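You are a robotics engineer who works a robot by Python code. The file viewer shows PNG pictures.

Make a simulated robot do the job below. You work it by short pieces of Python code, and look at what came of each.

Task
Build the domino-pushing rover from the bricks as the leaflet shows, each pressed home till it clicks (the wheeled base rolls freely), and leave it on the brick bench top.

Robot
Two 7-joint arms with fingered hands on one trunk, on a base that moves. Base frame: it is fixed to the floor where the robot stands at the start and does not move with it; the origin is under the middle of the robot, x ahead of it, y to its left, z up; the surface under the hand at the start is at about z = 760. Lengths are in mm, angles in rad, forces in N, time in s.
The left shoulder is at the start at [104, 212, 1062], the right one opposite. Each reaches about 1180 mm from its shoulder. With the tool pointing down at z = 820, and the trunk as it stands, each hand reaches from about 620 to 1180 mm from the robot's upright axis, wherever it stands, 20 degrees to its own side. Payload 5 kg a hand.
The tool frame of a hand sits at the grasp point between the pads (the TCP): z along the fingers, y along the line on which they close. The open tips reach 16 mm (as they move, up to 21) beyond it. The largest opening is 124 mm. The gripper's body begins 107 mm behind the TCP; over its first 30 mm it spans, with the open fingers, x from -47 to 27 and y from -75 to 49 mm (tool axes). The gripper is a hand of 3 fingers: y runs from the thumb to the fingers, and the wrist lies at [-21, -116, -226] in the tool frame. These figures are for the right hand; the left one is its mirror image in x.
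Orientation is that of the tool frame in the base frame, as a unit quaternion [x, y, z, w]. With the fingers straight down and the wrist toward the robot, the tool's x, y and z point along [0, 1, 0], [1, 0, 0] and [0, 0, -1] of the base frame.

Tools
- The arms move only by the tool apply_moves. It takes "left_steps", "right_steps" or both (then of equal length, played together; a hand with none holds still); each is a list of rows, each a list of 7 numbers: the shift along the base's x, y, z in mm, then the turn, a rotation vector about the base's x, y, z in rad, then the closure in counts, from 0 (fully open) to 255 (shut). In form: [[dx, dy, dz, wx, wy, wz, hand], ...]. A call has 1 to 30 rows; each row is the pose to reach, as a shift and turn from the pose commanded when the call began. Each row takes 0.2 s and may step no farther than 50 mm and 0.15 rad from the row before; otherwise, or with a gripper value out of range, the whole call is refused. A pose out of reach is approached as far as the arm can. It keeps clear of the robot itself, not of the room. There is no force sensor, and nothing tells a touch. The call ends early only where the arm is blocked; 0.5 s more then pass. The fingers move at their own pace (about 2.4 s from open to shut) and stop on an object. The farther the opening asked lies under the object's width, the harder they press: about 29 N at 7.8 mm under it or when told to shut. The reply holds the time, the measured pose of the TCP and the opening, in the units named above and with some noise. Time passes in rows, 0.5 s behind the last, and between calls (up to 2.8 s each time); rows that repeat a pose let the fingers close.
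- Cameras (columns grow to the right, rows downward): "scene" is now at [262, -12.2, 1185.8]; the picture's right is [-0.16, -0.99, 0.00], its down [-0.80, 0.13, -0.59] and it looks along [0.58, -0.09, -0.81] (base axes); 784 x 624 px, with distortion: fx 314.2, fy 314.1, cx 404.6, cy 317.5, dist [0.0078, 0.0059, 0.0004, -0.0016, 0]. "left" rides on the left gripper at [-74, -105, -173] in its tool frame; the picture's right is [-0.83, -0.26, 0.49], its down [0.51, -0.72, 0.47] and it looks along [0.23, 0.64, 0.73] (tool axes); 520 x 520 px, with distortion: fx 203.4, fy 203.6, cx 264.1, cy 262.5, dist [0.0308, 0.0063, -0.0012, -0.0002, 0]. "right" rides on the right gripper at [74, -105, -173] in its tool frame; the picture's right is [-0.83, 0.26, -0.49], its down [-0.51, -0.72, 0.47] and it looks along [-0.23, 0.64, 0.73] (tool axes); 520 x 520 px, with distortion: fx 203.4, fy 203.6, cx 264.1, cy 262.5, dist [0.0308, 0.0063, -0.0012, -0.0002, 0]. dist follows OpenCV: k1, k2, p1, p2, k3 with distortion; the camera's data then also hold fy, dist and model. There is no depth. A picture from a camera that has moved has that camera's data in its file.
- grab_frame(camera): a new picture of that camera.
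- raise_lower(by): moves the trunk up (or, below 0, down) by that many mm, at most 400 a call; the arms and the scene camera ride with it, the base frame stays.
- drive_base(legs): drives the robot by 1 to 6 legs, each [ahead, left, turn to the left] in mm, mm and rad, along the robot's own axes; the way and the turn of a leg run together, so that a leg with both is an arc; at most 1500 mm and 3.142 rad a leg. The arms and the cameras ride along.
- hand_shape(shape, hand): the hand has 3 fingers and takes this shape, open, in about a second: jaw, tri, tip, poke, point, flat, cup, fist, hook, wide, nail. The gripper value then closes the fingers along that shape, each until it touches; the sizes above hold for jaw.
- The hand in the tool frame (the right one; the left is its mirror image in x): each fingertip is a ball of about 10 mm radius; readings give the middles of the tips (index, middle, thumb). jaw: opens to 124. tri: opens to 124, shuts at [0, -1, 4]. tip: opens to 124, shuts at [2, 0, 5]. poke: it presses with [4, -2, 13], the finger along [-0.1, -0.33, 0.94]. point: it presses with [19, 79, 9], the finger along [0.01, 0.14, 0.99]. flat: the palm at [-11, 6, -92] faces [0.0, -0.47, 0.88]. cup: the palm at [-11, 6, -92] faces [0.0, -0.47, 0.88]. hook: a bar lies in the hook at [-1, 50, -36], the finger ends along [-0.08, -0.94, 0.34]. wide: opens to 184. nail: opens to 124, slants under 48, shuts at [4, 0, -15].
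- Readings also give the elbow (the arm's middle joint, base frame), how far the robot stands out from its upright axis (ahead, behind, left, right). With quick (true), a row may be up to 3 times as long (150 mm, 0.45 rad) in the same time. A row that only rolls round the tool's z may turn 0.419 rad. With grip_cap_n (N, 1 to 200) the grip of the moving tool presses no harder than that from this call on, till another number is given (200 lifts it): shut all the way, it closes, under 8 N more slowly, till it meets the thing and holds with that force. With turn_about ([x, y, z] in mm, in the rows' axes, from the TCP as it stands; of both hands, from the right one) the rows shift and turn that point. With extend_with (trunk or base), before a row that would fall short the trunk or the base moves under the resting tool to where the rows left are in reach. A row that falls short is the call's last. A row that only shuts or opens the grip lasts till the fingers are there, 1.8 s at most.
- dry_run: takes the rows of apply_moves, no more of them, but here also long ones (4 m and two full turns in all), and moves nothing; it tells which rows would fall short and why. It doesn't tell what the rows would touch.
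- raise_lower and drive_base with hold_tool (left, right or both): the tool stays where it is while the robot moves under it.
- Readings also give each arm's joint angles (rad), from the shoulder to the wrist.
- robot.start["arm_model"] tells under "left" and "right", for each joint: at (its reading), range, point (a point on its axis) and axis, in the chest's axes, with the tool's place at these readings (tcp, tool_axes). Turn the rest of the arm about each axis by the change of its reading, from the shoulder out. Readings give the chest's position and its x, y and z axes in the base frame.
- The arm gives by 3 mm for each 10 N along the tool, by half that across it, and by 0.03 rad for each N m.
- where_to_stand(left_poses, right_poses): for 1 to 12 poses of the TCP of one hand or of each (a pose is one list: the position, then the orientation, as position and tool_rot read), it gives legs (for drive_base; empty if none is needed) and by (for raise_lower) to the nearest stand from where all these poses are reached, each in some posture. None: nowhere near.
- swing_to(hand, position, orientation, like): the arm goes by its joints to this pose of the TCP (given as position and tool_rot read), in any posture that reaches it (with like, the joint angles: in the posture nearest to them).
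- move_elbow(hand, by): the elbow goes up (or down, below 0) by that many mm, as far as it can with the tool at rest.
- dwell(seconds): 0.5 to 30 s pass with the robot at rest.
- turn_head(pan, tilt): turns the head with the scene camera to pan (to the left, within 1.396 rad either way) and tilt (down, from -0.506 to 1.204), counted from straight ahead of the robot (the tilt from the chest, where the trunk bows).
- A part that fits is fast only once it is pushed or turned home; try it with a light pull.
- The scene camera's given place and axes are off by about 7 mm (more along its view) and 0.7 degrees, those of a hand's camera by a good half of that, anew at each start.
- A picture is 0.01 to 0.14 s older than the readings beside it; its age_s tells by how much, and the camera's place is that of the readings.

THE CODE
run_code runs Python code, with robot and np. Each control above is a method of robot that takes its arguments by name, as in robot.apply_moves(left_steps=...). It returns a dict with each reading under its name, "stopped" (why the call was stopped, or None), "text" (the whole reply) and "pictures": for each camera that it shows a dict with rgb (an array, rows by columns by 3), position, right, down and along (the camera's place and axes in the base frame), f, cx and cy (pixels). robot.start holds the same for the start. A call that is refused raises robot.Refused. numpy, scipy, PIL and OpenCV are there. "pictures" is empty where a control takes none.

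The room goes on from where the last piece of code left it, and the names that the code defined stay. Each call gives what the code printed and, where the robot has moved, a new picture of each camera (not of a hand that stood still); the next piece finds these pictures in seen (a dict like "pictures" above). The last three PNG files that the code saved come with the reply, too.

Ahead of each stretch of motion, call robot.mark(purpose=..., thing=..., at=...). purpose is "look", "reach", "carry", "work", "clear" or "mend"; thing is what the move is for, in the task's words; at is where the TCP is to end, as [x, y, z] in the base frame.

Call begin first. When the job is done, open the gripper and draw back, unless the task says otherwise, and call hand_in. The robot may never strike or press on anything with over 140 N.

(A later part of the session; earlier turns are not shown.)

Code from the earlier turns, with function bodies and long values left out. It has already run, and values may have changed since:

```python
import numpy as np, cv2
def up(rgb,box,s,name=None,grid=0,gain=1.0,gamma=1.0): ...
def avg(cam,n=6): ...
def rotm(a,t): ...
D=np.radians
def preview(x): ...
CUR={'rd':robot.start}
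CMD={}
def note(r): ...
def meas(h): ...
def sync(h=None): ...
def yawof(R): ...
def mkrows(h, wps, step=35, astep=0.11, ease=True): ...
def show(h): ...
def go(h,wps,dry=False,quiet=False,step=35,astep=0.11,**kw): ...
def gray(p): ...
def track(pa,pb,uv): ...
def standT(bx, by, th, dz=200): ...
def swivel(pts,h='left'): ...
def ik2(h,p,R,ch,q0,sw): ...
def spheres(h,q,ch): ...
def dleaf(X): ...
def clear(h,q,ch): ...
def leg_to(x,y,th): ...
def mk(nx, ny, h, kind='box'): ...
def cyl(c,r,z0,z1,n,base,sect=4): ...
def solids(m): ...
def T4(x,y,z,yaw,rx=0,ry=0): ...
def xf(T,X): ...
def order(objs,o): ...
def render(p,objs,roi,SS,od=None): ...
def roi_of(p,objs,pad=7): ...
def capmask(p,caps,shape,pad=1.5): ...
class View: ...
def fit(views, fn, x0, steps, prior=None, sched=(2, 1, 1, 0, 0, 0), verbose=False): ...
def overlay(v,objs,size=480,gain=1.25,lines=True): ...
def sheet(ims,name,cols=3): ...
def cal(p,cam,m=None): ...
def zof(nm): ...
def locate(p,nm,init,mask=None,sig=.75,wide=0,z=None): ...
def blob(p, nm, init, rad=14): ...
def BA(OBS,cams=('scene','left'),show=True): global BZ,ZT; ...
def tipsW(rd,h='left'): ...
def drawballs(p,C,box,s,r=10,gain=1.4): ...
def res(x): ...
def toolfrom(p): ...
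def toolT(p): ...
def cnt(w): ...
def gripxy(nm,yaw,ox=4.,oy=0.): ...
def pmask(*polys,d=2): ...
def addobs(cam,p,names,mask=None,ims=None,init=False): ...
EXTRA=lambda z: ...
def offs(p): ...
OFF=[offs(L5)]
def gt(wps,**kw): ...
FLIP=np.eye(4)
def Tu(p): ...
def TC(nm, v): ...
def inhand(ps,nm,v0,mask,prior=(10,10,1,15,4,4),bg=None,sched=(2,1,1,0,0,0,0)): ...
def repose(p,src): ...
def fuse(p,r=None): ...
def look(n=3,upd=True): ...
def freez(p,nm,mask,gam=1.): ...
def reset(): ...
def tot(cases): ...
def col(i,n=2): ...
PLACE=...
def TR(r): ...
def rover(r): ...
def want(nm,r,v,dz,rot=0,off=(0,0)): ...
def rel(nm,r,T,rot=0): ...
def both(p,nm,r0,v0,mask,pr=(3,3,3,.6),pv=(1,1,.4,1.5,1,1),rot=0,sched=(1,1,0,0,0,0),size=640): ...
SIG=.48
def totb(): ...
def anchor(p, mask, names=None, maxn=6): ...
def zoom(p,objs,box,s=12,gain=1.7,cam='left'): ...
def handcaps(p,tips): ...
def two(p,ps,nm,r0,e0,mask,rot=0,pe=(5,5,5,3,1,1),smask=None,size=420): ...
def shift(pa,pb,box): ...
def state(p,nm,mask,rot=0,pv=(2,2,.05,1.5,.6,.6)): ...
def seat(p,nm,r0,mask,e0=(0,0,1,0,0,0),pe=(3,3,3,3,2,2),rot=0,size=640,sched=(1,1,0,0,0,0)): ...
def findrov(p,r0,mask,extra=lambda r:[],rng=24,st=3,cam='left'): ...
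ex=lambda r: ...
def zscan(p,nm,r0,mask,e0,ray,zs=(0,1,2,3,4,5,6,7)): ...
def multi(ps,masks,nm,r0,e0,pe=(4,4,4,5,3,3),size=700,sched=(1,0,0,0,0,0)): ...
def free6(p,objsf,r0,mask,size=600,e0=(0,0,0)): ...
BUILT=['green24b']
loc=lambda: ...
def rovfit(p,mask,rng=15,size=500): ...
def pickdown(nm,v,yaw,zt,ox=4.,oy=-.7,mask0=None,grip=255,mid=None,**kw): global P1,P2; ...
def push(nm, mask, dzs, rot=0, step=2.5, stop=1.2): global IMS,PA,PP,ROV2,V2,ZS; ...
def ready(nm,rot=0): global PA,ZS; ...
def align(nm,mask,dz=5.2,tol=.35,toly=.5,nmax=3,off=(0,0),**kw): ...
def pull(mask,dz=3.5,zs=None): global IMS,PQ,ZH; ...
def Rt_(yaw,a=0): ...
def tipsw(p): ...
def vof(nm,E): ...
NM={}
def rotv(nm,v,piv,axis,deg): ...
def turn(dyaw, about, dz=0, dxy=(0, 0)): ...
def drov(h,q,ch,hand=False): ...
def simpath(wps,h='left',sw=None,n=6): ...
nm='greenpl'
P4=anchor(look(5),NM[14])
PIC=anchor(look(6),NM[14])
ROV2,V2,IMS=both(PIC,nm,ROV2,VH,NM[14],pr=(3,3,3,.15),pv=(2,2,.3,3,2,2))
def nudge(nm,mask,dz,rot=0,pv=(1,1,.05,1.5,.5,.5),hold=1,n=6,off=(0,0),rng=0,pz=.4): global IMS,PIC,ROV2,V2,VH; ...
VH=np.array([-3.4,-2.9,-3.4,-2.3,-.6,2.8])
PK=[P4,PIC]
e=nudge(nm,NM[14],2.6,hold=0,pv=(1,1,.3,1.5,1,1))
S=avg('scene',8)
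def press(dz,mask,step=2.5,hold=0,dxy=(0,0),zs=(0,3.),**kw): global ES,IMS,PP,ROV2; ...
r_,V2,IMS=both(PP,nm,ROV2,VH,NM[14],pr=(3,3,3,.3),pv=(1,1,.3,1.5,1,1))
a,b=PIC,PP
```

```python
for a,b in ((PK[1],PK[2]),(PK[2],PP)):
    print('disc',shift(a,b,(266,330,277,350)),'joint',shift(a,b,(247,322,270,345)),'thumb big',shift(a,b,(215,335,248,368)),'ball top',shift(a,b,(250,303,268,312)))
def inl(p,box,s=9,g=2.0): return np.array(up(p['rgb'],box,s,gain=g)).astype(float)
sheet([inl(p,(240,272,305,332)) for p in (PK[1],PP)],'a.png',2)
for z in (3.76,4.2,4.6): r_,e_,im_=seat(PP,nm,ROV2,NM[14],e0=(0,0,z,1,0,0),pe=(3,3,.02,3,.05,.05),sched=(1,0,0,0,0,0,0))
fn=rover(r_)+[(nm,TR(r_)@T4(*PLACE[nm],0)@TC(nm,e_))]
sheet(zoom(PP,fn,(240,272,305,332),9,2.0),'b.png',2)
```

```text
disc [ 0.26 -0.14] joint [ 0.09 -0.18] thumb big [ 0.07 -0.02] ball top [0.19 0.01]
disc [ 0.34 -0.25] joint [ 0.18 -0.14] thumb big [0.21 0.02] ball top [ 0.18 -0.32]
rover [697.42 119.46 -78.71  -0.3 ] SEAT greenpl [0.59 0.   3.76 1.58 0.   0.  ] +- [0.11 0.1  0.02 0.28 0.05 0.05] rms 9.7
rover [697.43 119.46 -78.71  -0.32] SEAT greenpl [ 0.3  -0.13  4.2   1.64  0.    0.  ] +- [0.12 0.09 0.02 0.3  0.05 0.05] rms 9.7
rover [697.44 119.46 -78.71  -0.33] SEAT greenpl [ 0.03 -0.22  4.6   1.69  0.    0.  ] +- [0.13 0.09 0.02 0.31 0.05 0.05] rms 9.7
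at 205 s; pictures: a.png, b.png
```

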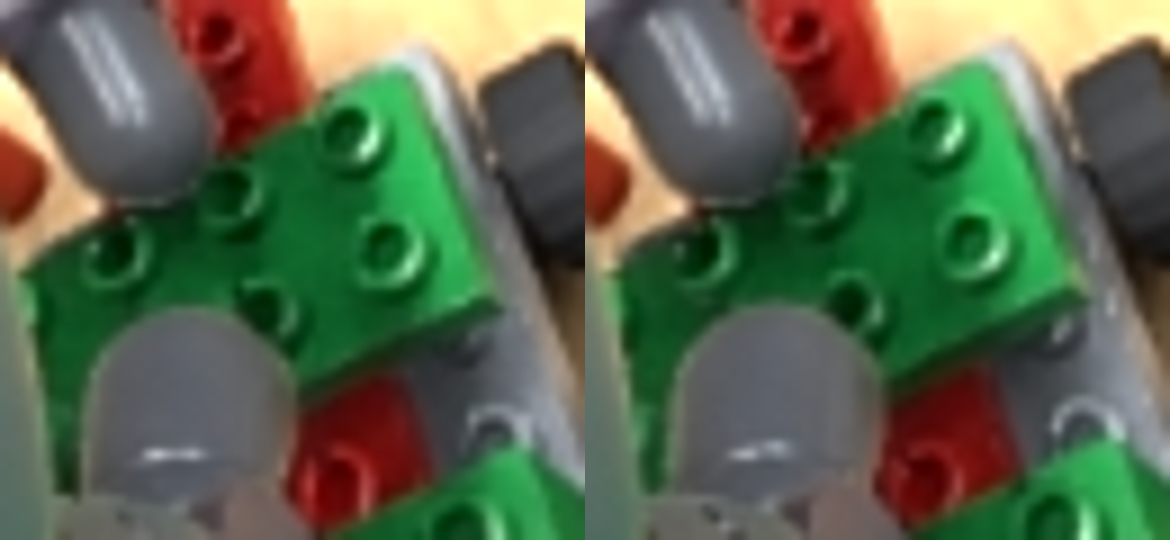

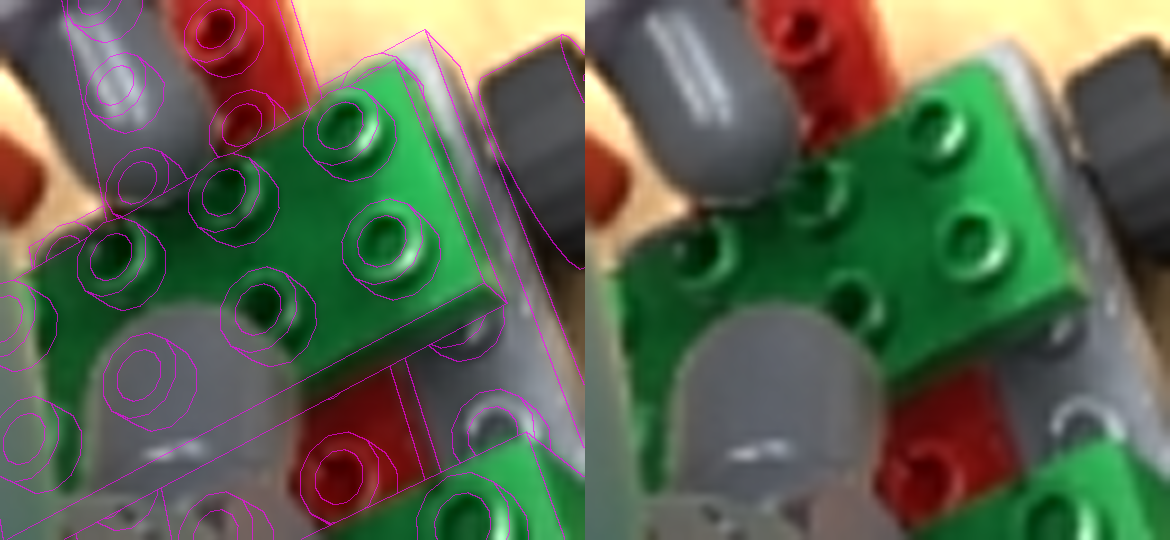

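```python
def want(nm,r,v,dz,rot=0,off=(0,0),pitch=0,roll=0):
    x,y,z=PLACE[nm]; T=TR(r)@T4(x+off[0],y+off[1],z+dz,D(rot),D(roll),D(pitch))@np.linalg.inv(TC(nm,v))@np.linalg.inv(FLIP); return T[:3,3],T[:3,:3]
robot.mark(purpose='mend',thing='green 2x4 plate',at=[707.,85.7,805.])
VH=np.array([-3.45,-2.6,-3.4,-1.6,-.4,2.9])
p0,R0=CMD['left']; go('left',[(p0+[0,0,6.5],None,None,3.3)],quiet=True) if False else None
OFF[0]=(np.array([-.2,.9,-.9]),OFF[0][1]); t0=toolfrom(PP)[0]
p1,R1=want(nm,ROV2,VH,5.6,pitch=4)
r=gt([(np.r_[t0[:2],t0[2]+1.2],None,None,3.5),(p1,R1,None)],astep=.04); PIC=anchor(look(6),NM[14]); OFF[0]=offs(PIC)
ROV2=findrov(PIC,ROV2,NM[14],lambda r:[(nm,Tu(PIC)@TC(nm,VH))],rng=4.5,st=1.5)
ROV2,V2,IMS=both(PIC,nm,ROV2,VH,NM[14],pr=(3,3,3,.3),pv=(1,1,.05,1.5,.5,.5)); sheet(IMS,'a.png',2)
```

```text
left t 206.2 pos [706.   84.8 807.7] err [-0.85 -1.17  2.29] yaw -77.3 rerr(deg) [-0.   -0.   -0.06] w 12.8 q [ 1.18  0.65 -0.75  1.58  1.35 -1.29 -0.78] elb [321.9, 418.2, 977.0] tips [[-4.6, 15.3, -13.8], [12.1, -2.9, -70.9], [-1.8, -22.2, -15.2]]
  true [707.11  85.52 807.47] yaw -77.24 tilt [0.25 1.33] cmd-true [-0.26  0.46 -2.06]
  anchor n=2 [-0.44  0.5  -0.62  0.06  0.29  0.17] true [706.67  86.02 806.85]
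  roll search [(0.174, -1.5), (0.199, -3.0), (0.219, 0.0), (0.232, -4.5)]
rover [697.56 121.02 -78.81  -0.05] +- [0.03 0.02 0.02 0.06] hand [-3.8  -2.43 -3.39 -3.48 -0.42  1.96] +- [0.11 0.11 0.05 0.3  0.4  0.35] rms 9.4
  REL(x,y,z,yaw,rx,ry) [ 0.19 -0.38  5.89 -1.9  -0.04  3.21]
at 206 s; pictures: scene, left, a.png
```

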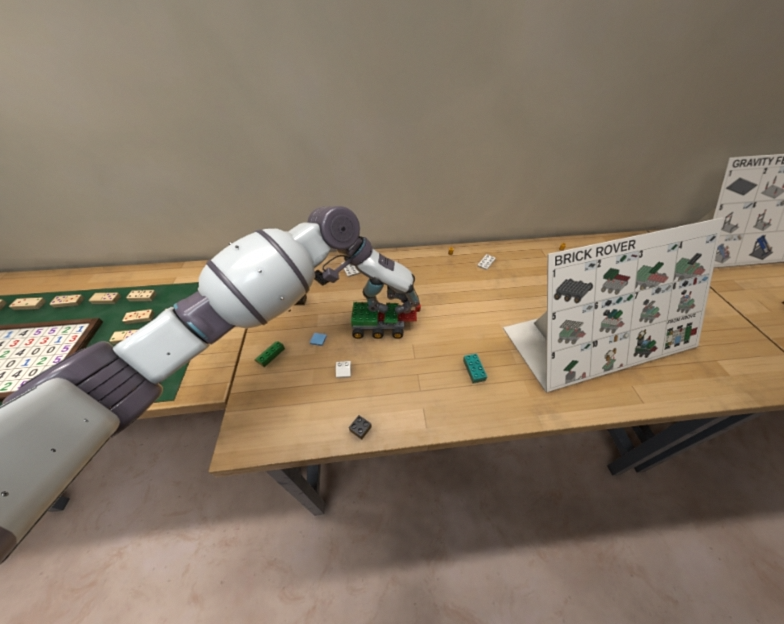

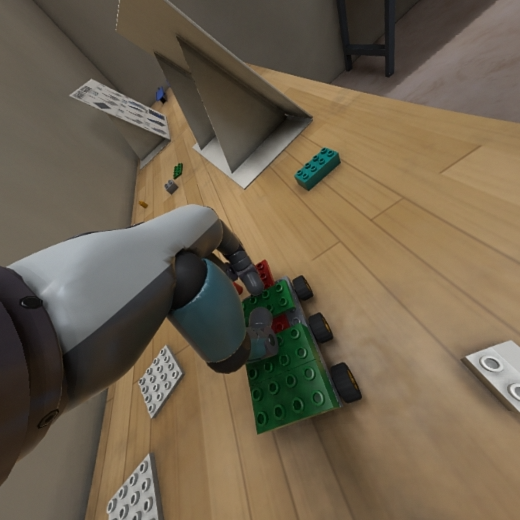

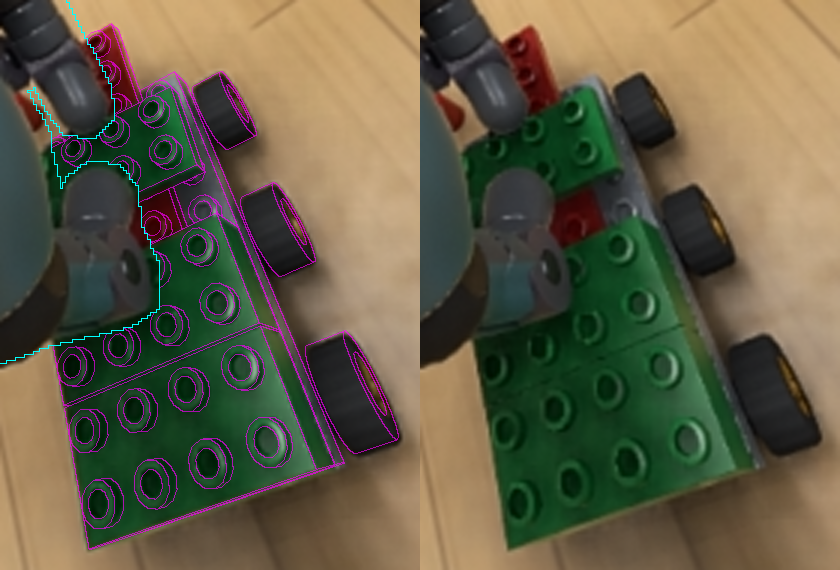

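```python
VH=V2.copy()
pa,Ra=want(nm,ROV2,VH,5.3,pitch=3.4); pb,Rb=want(nm,ROV2,VH,3.3,pitch=3.4)
r=gt([(pa,Ra,None),(None,None,None),(pb,Rb,None)]); PIC=anchor(look(6),NM[14]); OFF[0]=offs(PIC)
ROV2,V2,IMS=both(PIC,nm,ROV2,VH,NM[14],pr=(3,3,3,.3),pv=(1,1,.3,1.5,1,2)); sheet(IMS,'a.png',2)
for z in (3.1,3.76): r_,e_,im_=seat(PIC,nm,ROV2,NM[14],e0=(0,0,z,0,0,0),pe=(3,3,.02,3,.3,1),sched=(1,0,0,0,0,0))
```

```text
left t 206.9 pos [706.7  85.5 806.5] err [-0.59 -0.83  3.68] yaw -75.5 rerr(deg) [-0.34  0.13 -0.23] w 13.0 q [ 1.18  0.66 -0.75  1.59  1.33 -1.27 -0.74] elb [320.6, 420.5, 974.9] tips [[-4.6, 15.3, -13.8], [12.1, -2.9, -70.9], [-1.8, -22.2, -15.2]]
  true [707.51  85.56 806.12] yaw -75.53 tilt [0.23 1.21] cmd-true [-0.22  0.77 -3.3 ]
  anchor n=2 [-0.49  0.4  -0.3   0.19 -0.   -0.22] true [707.02  85.95 805.81]
rover [697.56 120.93 -78.75  -0.16] +- [0.03 0.02 0.02 0.06] hand [-3.85 -2.54 -3.25 -3.65 -0.75  0.28] +- [0.17 0.12 0.23 0.3  0.52 0.45] rms 9.9
  REL(x,y,z,yaw,rx,ry) [ 0.37 -0.31  5.09 -0.43 -0.31  1.39]
rover [697.51 120.91 -78.75  -0.03] SEAT greenpl [ 1.69  0.41  3.1  -0.58  0.01  0.07] +- [0.1  0.08 0.02 0.25 0.26 0.42] rms 9.4
rover [697.54 120.91 -78.75  -0.09] SEAT greenpl [ 1.28  0.18  3.76 -0.55 -0.07  0.45] +- [0.12 0.09 0.02 0.3  0.27 0.41] rms 9.4
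at 207 s; pictures: scene, a.png
```

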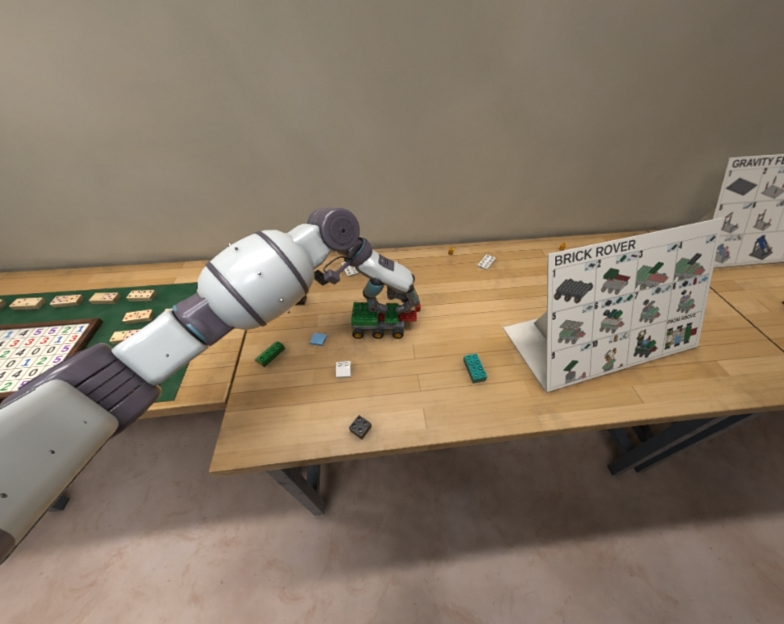

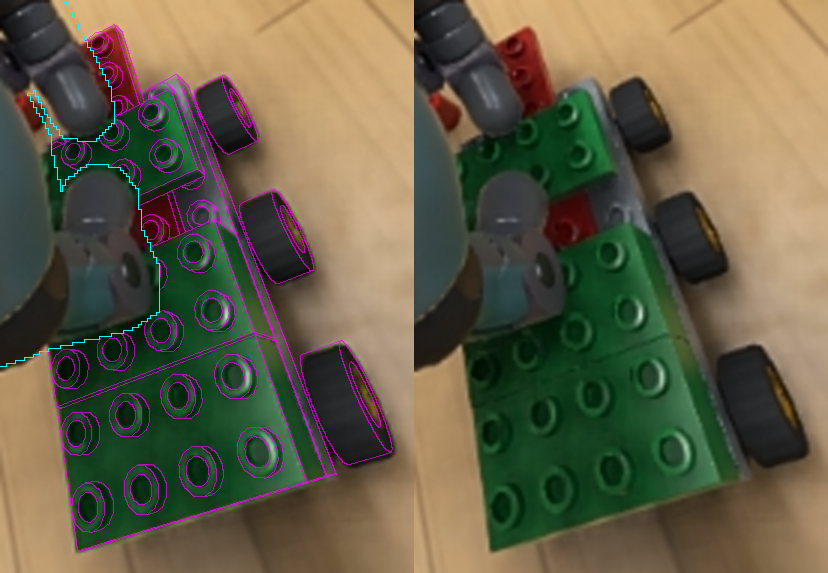

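```python
S=avg('scene',16); print(S['position'],S['sd']); up(S['rgb'],(345,285,435,345),12,'b.png',grid=5,gain=1.3)
```

```text
[ 180.7  -44.7 1399.5] 0.78797114
at 207 s; pictures: b.png
```

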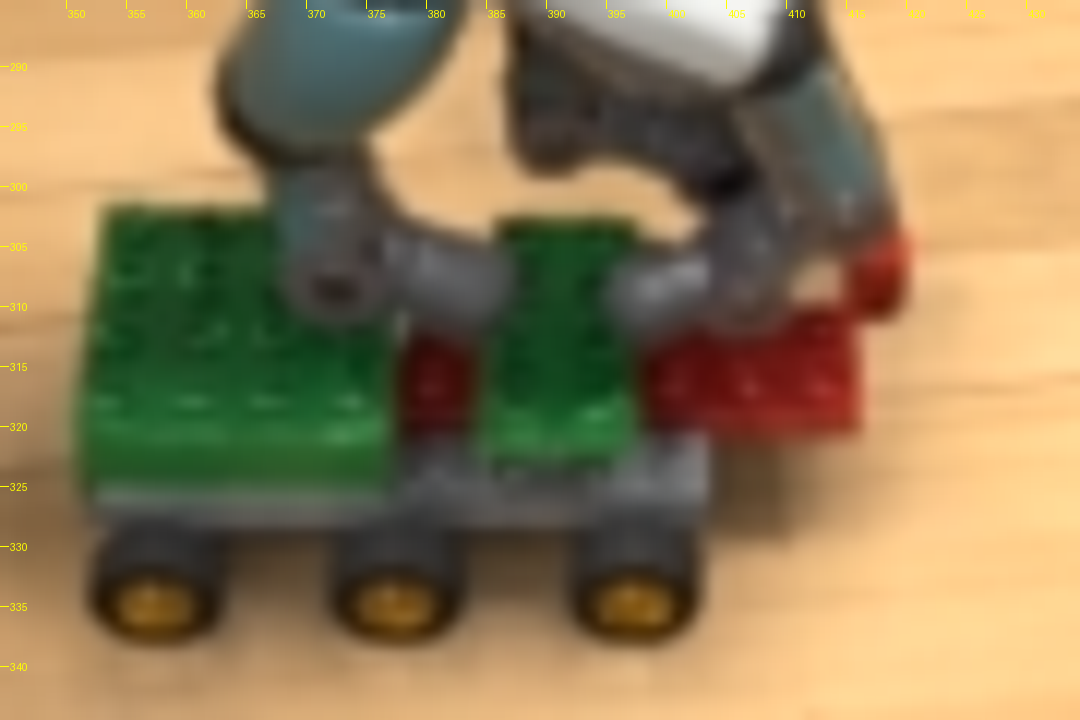

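```python
def smask(*polys,d=1):
    M=np.zeros((624,784),np.uint8)
    for P_ in polys: cv2.fillPoly(M,[np.array(P_,np.int32)],1)
    return cv2.dilate(M,np.ones((2*d+1,2*d+1),np.uint8))
SM=smask([(360,280),(385,280),(376,298),(379,303),(386,305),(387,310),(384,313),(370,311),(366,300)],[(385,280),(425,280),(422,311),(412,309),(403,312),(397,313),(395,309),(398,305),(402,304),(396,298),(387,299)])
def two(p,ps,nm,r0,e0,mask,rot=0,pe=(5,5,5,3,1,1),smask=None,size=560,ws=1.):
    def fn(x,k):
        r=x[4*k:4*k+4]; xx,yy,zz=PLACE[nm]; return [o for o in rover(r) if o[0]!=nm]+[(nm,TR(r)@T4(xx,yy,zz,D(rot))@TC(nm,x[8:]))]
    x0=np.r_[r0[:3],0,r0[:3],0,e0]; cs_=cal(ps,'scene')
    vs=[View(cal(p,'left'),fn(x0,0),mask=mask,sig=SIG,pad=7,SS=5),View(cs_,fn(x0,1),mask=smask,sig=.7,pad=7,SS=10,w=ws)]
    x,sd=fit(vs,fn,x0,(.3,.3,.3,.3,.5,.5,.4,.5,.4,.4,.4,.6,1,1),prior=np.r_[3,3,3,.4,3,3,3,.5,pe],sched=(1,0,0,0,0,0,0,0))
    print('rover',x[:4],x[4:8],'REL',x[8:],'+-',sd[8:],[round(float(v.rms),1) for v in vs]); return x,[overlay(v,fn(x,k),size) for k,v in enumerate(vs)]
def sfit(ps,nm,r0,e0,pe,smask):
    def fn(x,k):
        xx,yy,zz=PLACE[nm]; return [o for o in rover(x[:4]) if o[0]!=nm]+[(nm,TR(x[:4])@T4(xx,yy,zz,0)@TC(nm,x[4:]))]
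    x0=np.r_[r0[:3],0,e0]; vs=[View(cal(ps,'scene'),fn(x0,0),mask=smask,sig=.7,pad=7,SS=10)]
    x,sd=fit(vs,fn,x0,(.5,.5,.4,.5,.4,.4,.4,.6,1,1),prior=np.r_[3,3,3,.3,pe],sched=(1,0,0,0,0,0,0,0)); print('scene rover',x[:4],'REL',x[4:],'+-',sd[4:],vs[0].rms); return x,[overlay(vs[0],fn(x,0),700)]
x,ims=sfit(S,nm,ROV2,(0.5,0,4,-.5,0,0),(3,3,.3,1,.1,.1),SM)
for n_ in ('green24a','red26'):
    BUILT.append('greenpl'); keep=PLACE['greenpl']; PLACE['greenpl']=(keep[0]+x[4],keep[1]+x[5],keep[2]+x[6]); sfit(S,n_,ROV2,(0,0,0,0,0,0),(3,3,.1,1,.1,.1),SM); PLACE['greenpl']=keep; BUILT.pop()
x,ims2=two(PIC,S,nm,ROV2,(.8,0,4.4,-.5,0,.5),NM[14],smask=SM,ws=3.); sheet(ims+ims2[:1],'a.png',2)
```

```text
scene rover [698.18 121.2  -78.66  -0.35] REL [ 0.99 -1.48  3.92 -0.42 -0.01 -0.  ] +- [0.42 0.47 0.3  0.72 0.1  0.1 ] 10.779473
scene rover [698.16 121.2  -78.63  -0.38] REL [ 1.29  4.09  0.    0.27 -0.   -0.  ] +- [0.44 0.9  0.1  0.72 0.1  0.1 ] 10.729524
scene rover [698.15 120.97 -78.79  -0.18] REL [-1.24 -0.49 -0.    1.13 -0.   -0.01] +- [0.3  0.54 0.1  0.62 0.1  0.1 ] 10.726967
rover [697.54 120.93 -78.76  -0.13] [699.13 121.52 -78.56  -1.41] REL [ 1.1  -0.29  3.84 -1.08 -2.69 -0.09] +- [0.17 0.15 0.26 0.24 0.29 0.36] [9.9, 10.5]
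at 207 s; pictures: a.png
```

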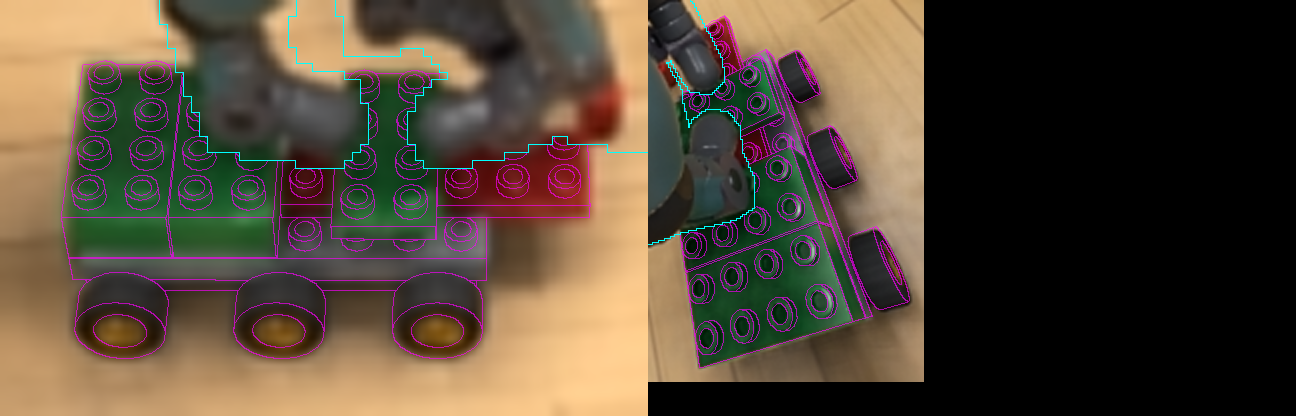

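```python
r_,e_,im_=seat(PIC,nm,ROV2,NM[14],e0=(1.2,0,3.8,-.5,0,0),pe=(3,3,.02,3,.1,.1),sched=(1,0,0,0,0,0)); ROV2=r_
VH=vof(nm,np.linalg.inv(Tu(PIC))@TR(r_)@T4(*PLACE[nm],0)@TC(nm,e_)); print(VH)
OFF[0]=(OFF[0][0]+[0,-.3,2.4],OFF[0][1]); t0=toolfrom(PIC)[0]
pa,Ra=want(nm,ROV2,VH,5.2)
r=gt([(t0+[0,0,1.4],None,None),(None,None,None),(pa,Ra,None)]); PIC=anchor(look(6),NM[14]); OFF[0]=offs(PIC)
ROV2,V2,IMS=both(PIC,nm,ROV2,VH,NM[14],pr=(3,3,3,.3),pv=(1,1,.05,1.5,.5,1)); sheet(IMS,'a.png',2)
```

```text
rover [697.53 120.91 -78.75  -0.06] SEAT greenpl [ 1.47  0.18  3.8  -0.8   0.   -0.01] +- [0.09 0.07 0.02 0.23 0.1  0.1 ] rms 9.4
[-2.76 -2.17 -4.41 -4.   -0.53 -1.13]
left t 207.8 pos [707.   86.7 806.9] err [ 0.14 -0.78  0.29] yaw -74.5 rerr(deg) [-0.24  0.13  0.02] w 13.3 q [ 1.17  0.66 -0.74  1.6   1.32 -1.27 -0.72] elb [319.6, 424.2, 975.0] tips [[-4.6, 15.3, -13.8], [12.1, -2.9, -70.9], [-2.3, -21.6, -16.1]]
  true [707.47  87.17 807.65] yaw -74.53 tilt [0.13 1.27] cmd-true [-0.61  0.31 -1.03]
  anchor n=2 [-0.64  0.03  0.03  0.14 -0.12 -0.58] true [706.84  87.2  807.68]
rover [697.71 121.02 -78.72  -0.36] +- [0.03 0.02 0.02 0.06] hand [-2.79 -2.15 -4.41 -3.54 -0.56 -0.83] +- [0.11 0.09 0.05 0.26 0.39 0.41] rms 9.4
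  REL(x,y,z,yaw,rx,ry) [ 0.28 -0.    5.99  0.62 -0.11  0.35]
at 208 s; pictures: scene, a.png
```

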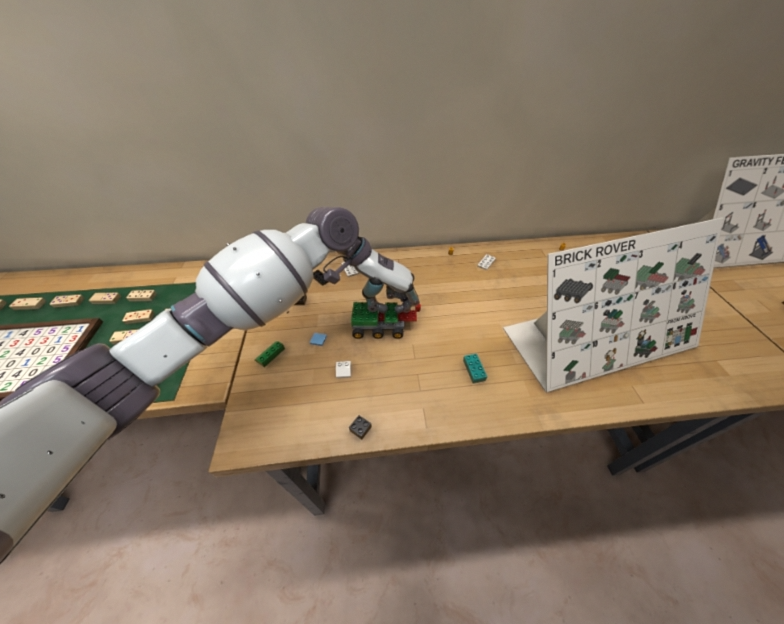

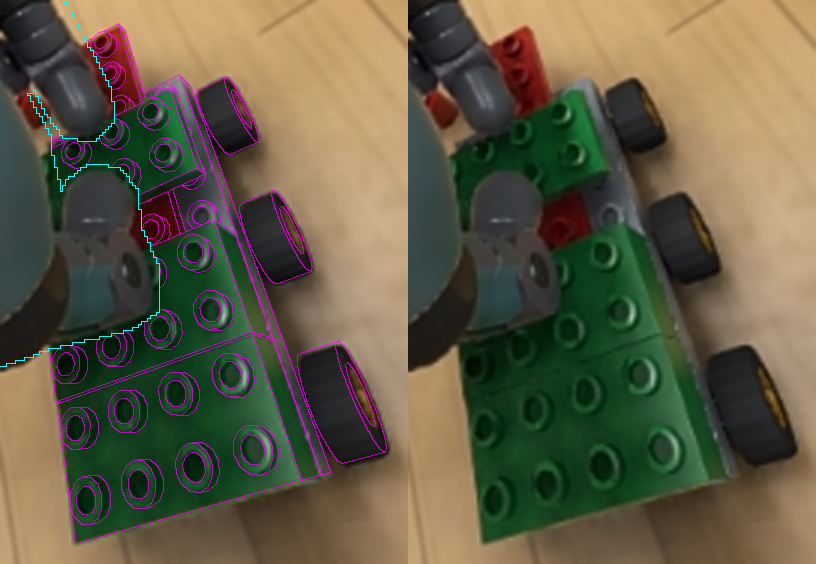

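```python
robot.mark(purpose='work',thing='green 2x4 plate',at=[707.,87.3,802.])
VH=V2.copy(); PA=toolfrom(PIC)[0]
p1,R1=turn(-.4,xf(TR(ROV2),[32,0,0]),-2,(-.2,0)); go('left',[(p1,R1,None),(p1+[0,0,-2],None,None),(p1+[0,0,-4.5],None,None)],quiet=True)
PP=anchor(look(6,upd=False),NM[14])
ROV2,V2,IMS=both(PP,nm,ROV2,VH,NM[14],pr=(3,3,3,.3),pv=(1,1,.3,1.5,1,1)); sheet(IMS,'a.png',2)
r_,e_,im_=seat(PP,nm,ROV2,NM[14],e0=(0,0,3,0,0,0),pe=(.05,.05,4,.3,.3,.3),sched=(1,0,0,0,0))
for z in (3.1,3.76): r_,e_,im_=seat(PP,nm,ROV2,NM[14],e0=(0,0,z,0,0,0),pe=(3,3,.02,3,.1,.1),sched=(1,0,0,0,0,0))
```

```text
true [707.87  86.2  804.27] yaw -75.07 tilt [0.21 1.22] cmd-true [-1.06  1.45 -4.16]
  anchor n=2 [-0.51  0.56 -0.14  0.12  0.03 -0.09] true [707.36  86.76 804.13]
rover [697.86 120.28 -78.86  -0.08] +- [0.03 0.02 0.02 0.06] hand [-2.51 -2.16 -4.49 -3.99 -0.65 -1.35] +- [0.18 0.12 0.22 0.29 0.52 0.43] rms 9.5
  REL(x,y,z,yaw,rx,ry) [ 0.34  0.52  2.07 -0.21 -0.11 -0.23]
rover [697.92 120.27 -78.83  -0.17] SEAT greenpl [-0.02  0.05  2.84 -0.24 -0.16 -0.2 ] +- [0.05 0.04 0.15 0.18 0.24 0.26] rms 9.5
rover [697.88 120.26 -78.85  -0.11] SEAT greenpl [-0.25  0.2   3.1  -0.14  0.   -0.  ] +- [0.1  0.07 0.02 0.24 0.1  0.1 ] rms 9.5
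rover [697.88 120.26 -78.85  -0.12] SEAT greenpl [-0.65 -0.02  3.76 -0.06  0.    0.  ] +- [0.1  0.07 0.02 0.24 0.1  0.1 ] rms 9.5
at 209 s; pictures: scene, left, a.png
```

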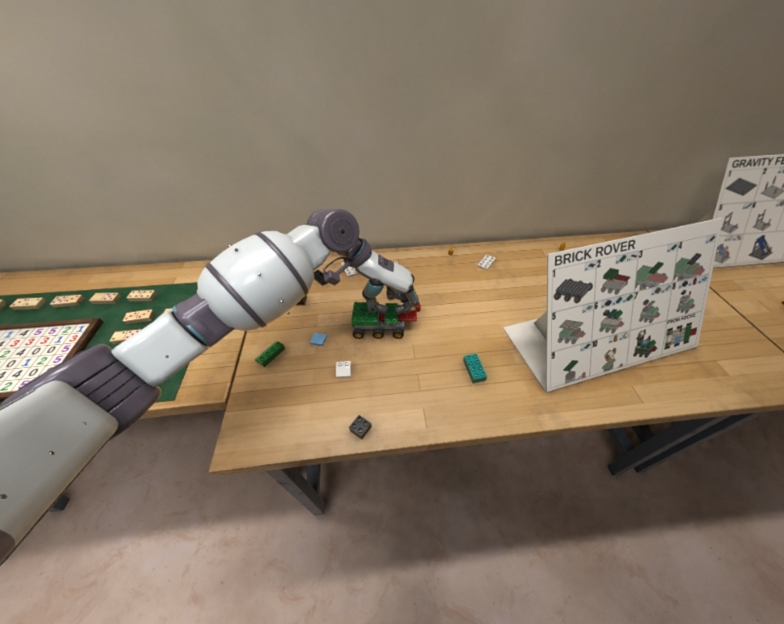

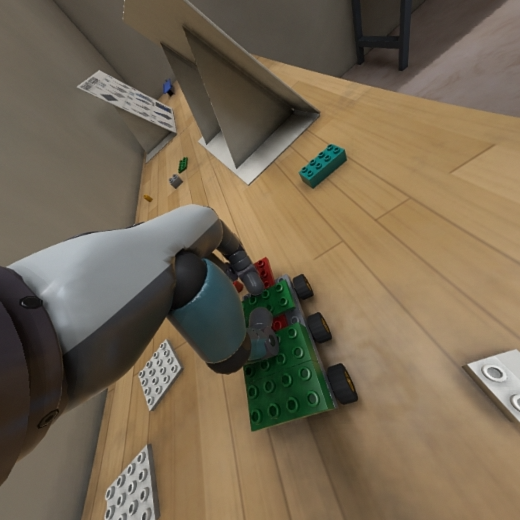

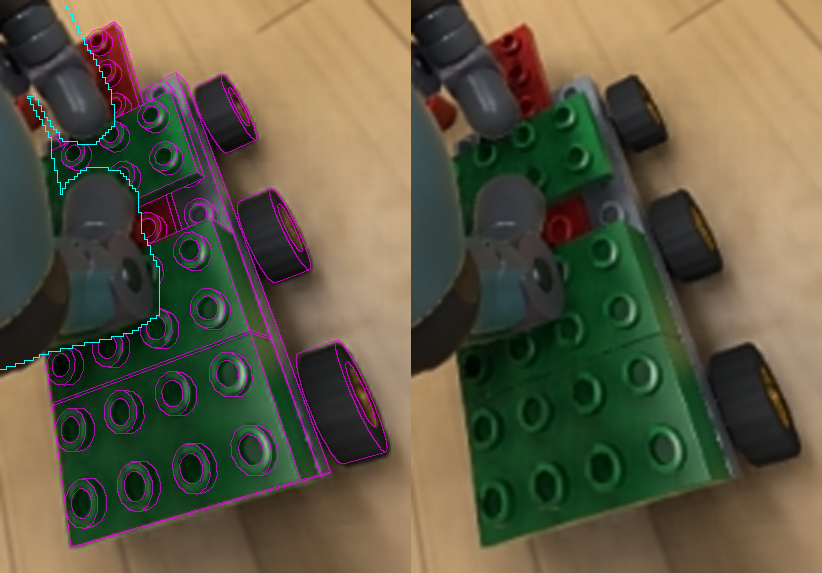

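```python
press(7,NM[14],2.4,hold=1,zs=(0,2.5)); sheet(IMS,'a.png',2)
```

```text
true [707.7   85.56 802.38] yaw -75.03 tilt [0.32 1.58] cmd-true [-0.89  2.1  -9.27]
  anchor n=2 [-0.67  0.95 -0.1   0.1   0.08  0.03] true [707.03  86.51 802.28]
  roll search [(0.167, 0.0), (0.202, -1.5), (0.206, 1.5), (0.239, -3.0)]
rover [697.87 119.89 -78.78  -0.27] SEAT greenpl [-0.02  0.02  1.44 -0.33  0.19  0.02] +- [0.05 0.04 0.18 0.18 0.26 0.26] rms 9.1
rover [697.86 119.89 -78.79  -0.27] SEAT greenpl [-0.01  0.01  1.65 -0.35  0.23 -0.04] +- [0.05 0.04 0.17 0.18 0.26 0.26] rms 9.2
   hand z 802.28, force about 24 N, w 14.9 tips [[-4.9, 15.0, -15.2], [12.1, -2.9, -70.9], [-2.3, -21.6, -16.1]]
at 210 s; pictures: scene, a.png
```

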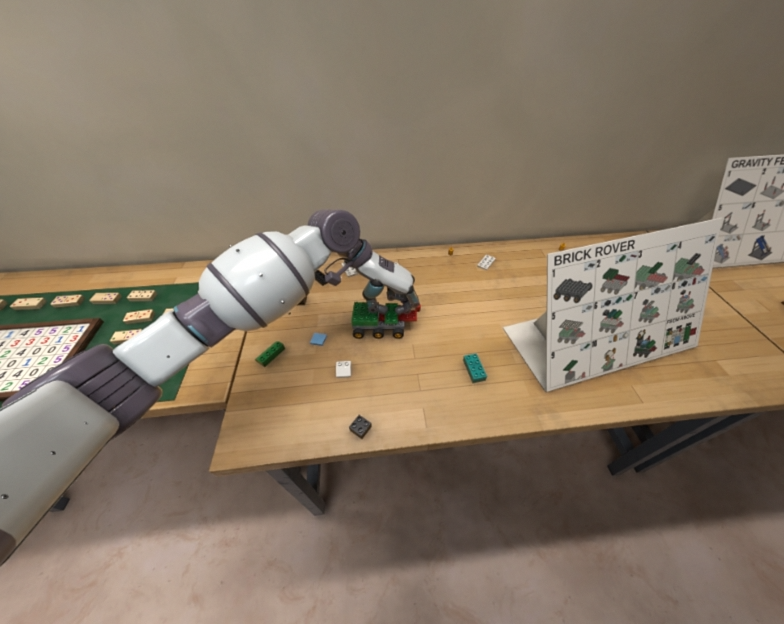

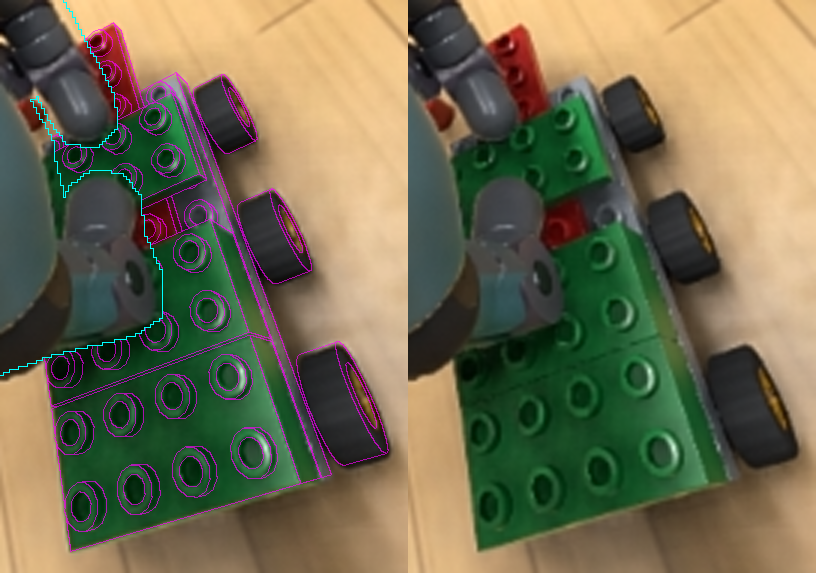

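```python
PPa=PP; press(5.5,NM[14],2.8,hold=1,zs=(0,2.5)); sheet(IMS,'a.png',2)
```

```text
true [707.54  85.44 802.03] yaw -74.99 tilt [0.31 2.07] cmd-true [ -0.73   2.22 -14.41]
  anchor n=2 [-0.54  0.43 -0.17  0.06  0.1  -0.07] true [707.    85.87 801.85]
  roll search [(0.189, 0.0), (0.197, 1.5), (0.229, -1.5), (0.261, 3.0)]
rover [697.8  119.   -78.77  -0.13] SEAT greenpl [-0.01  0.04  0.76 -0.11  0.03  0.22] +- [0.05 0.04 0.17 0.19 0.26 0.27] rms 9.7
rover [697.79 119.   -78.79  -0.14] SEAT greenpl [ 0.01  0.01  1.56 -0.14  0.07  0.25] +- [0.05 0.04 0.17 0.18 0.25 0.26] rms 9.7
   hand z 801.85, force about 41 N, w 15.3 tips [[-5.2, 15.4, -14.4], [12.1, -2.9, -70.9], [-1.9, -22.1, -17.2]]
at 211 s; pictures: scene, a.png
```

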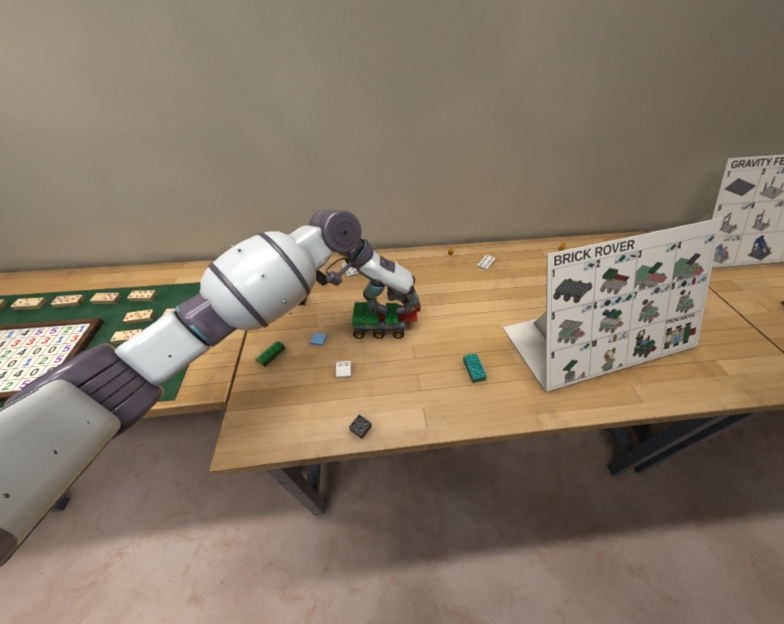

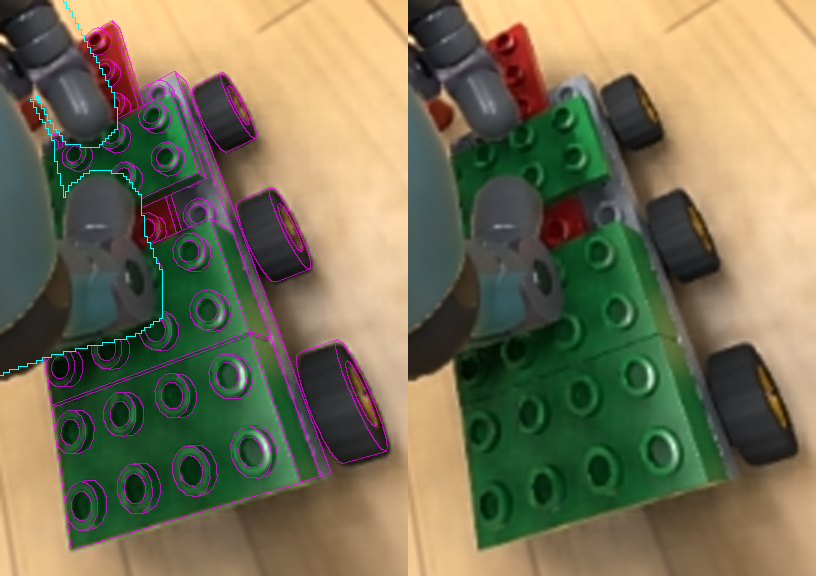

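```python
def tilt(deg,axis,about,p):
    # commanded pose turned about a rover axis through a point (true coords)
    p0,R0=CMD['left']; t=toolfrom(p)[0]; Q=rotm(TR(ROV2)[:3,:3]@np.array(axis,float),D(deg)); a=np.array(about,float)
    return p0+(Q@(t-a)+a-t),Q@R0
def zfit(p,nm,mask,zs=(0,.5,1,1.5,2,2.5,3,3.5,4,4.5),r0=None):
    r0=ROV2 if r0 is None else r0
    fn=lambda z:[o for o in rover(r0) if o[0]!=nm]+[(nm,TR(r0)@T4(*PLACE[nm],0)@T4(0,0,z,0))]
    ob=fn(2); vw=View(cal(p,'left'),ob,focus=[len(ob)-1],mask=mask,sig=SIG,pad=7,SS=8); out=[]
    vw.setup(ob,0); sel=vw.sel.copy()
    for z in zs:
        vw.setup(fn(z),0); out.append(vw.cost)
    out=np.array(out); k=int(np.clip(out.argmin(),1,len(zs)-2)); c=np.polyfit(zs[k-1:k+2],out[k-1:k+2],2)
    print('   zfit',np.round(out,3),'-> %.2f'%(-c[1]/2/c[0])); return -c[1]/2/c[0]
zfit(PP,nm,NM[14],zs=np.arange(-1,4.1,.5))
p1,R1=tilt(4,[0,1,0],xf(TR(ROV2),[32,0,9.6+14]),PP); go('left',[(p1+[0,0,1.5],R1,None)],astep=.025,quiet=True)
press(0,NM[14],zs=(0,1.5)); zfit(PP,nm,NM[14],zs=np.arange(-1,4.1,.5)); sheet(IMS,'a.png',2)
```

```text
zfit [0.35 0.34 0.32 0.29 0.27 0.26 0.27 0.28 0.31 0.34 0.35] -> 1.60
  true [708.04  85.2  798.93] yaw -74.84 tilt [-0.41  5.36] cmd-true [-1.28  2.69 -9.97]
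  anchor n=2 [-0.64  0.46  0.73 -0.22  0.08  0.06] true [707.4   85.66 799.66]
  roll search [(0.184, 0.0), (0.199, -1.5), (0.235, -3.0), (0.247, 1.5)]
rover [697.94 119.15 -78.79  -0.4 ] SEAT greenpl [-0.01 -0.01  0.13 -0.22  0.05  0.11] +- [0.05 0.04 0.16 0.17 0.25 0.25] rms 9.4
rover [697.93 119.15 -78.79  -0.39] SEAT greenpl [-0.    0.    0.15 -0.19 -0.02  0.1 ] +- [0.05 0.04 0.17 0.17 0.26 0.25] rms 9.4
   hand z 799.66, force about 29 N, w 16.1 tips [[-5.6, 14.8, -15.5], [12.1, -2.9, -70.9], [-1.8, -21.9, -15.5]]
   zfit [0.27 0.25 0.24 0.25 0.26 0.28 0.31 0.32 0.33 0.35 0.35] -> 0.05
at 212 s; pictures: scene, left, a.png
```

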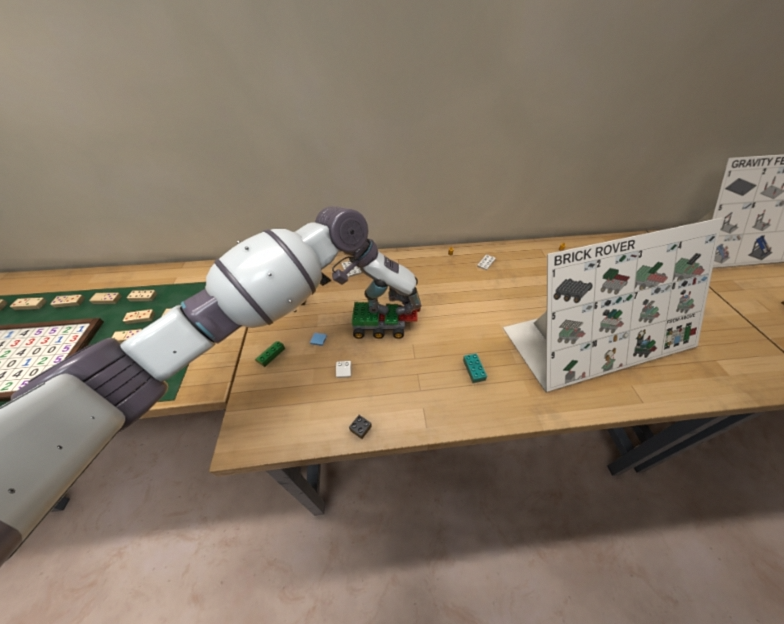

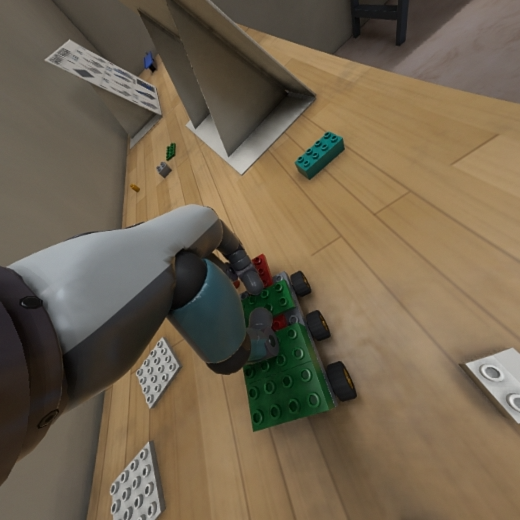

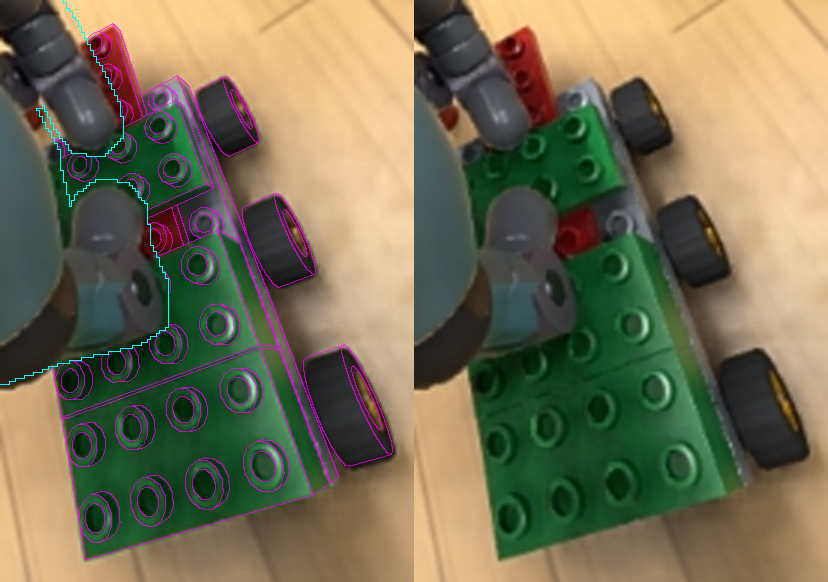

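```python
BUILT.append(nm)
def pull(mask,dz=3.,give=1.):
    global PQ,IMS,ZH
    ZH=toolfrom(PP)[0][2]+give; p0,R0=CMD['left']
    go('left',[(np.r_[p0[:2],ZH+dz-.9],None,None,5)],quiet=True); PQ=anchor(look(5,upd=False),mask)
    r0=findrov(PQ,ROV2,mask,rng=4.5,st=1.5)
    x,IMS=free6(PQ,loc(),r0,mask,e0=(1,0,0)); print('   hand rose %.1f over its seat height; part rose %.1f'%(toolfrom(PQ)[0][2]-ZH,x[3]-D(x[5])*PLACE[nm][0]+D(x[4])*PLACE[nm][1])); return x
x=pull(NM[14]); sheet(IMS,'a.png',1); show('left')
```

```text
true [706.78  85.35 803.56] yaw -74.96 tilt [-0.49  5.5 ] cmd-true [-0.02  2.54 -0.81]
  anchor n=2 [-0.66  1.42  0.27 -0.13  0.23  0.45] true [706.12  86.77 803.83]
  roll search [(0.186, -1.5), (0.214, 0.0), (0.234, -3.0), (0.254, 1.5)]
rover x,y,yaw,dz,roll,pitch [695.24 120.56 -78.29   2.09  -3.19   0.95] rms 8.9
   hand rose 3.2 over its seat height; part rose 1.6
left t 213.0 pos [707.2  85.1 803.4] err [ 0.44 -2.79  0.64] yaw -75.0 rerr(deg) [ 0.15 -0.06 -0.12] w 13.4 q [ 1.21  0.65 -0.8   1.6   1.28 -1.3  -0.69] elb [329.4, 421.2, 980.8] tips [[-4.8, 15.1, -15.3], [12.1, -2.9, -70.9], [-1.8, -21.9, -15.5]]
at 213 s; pictures: scene, left, a.png
```

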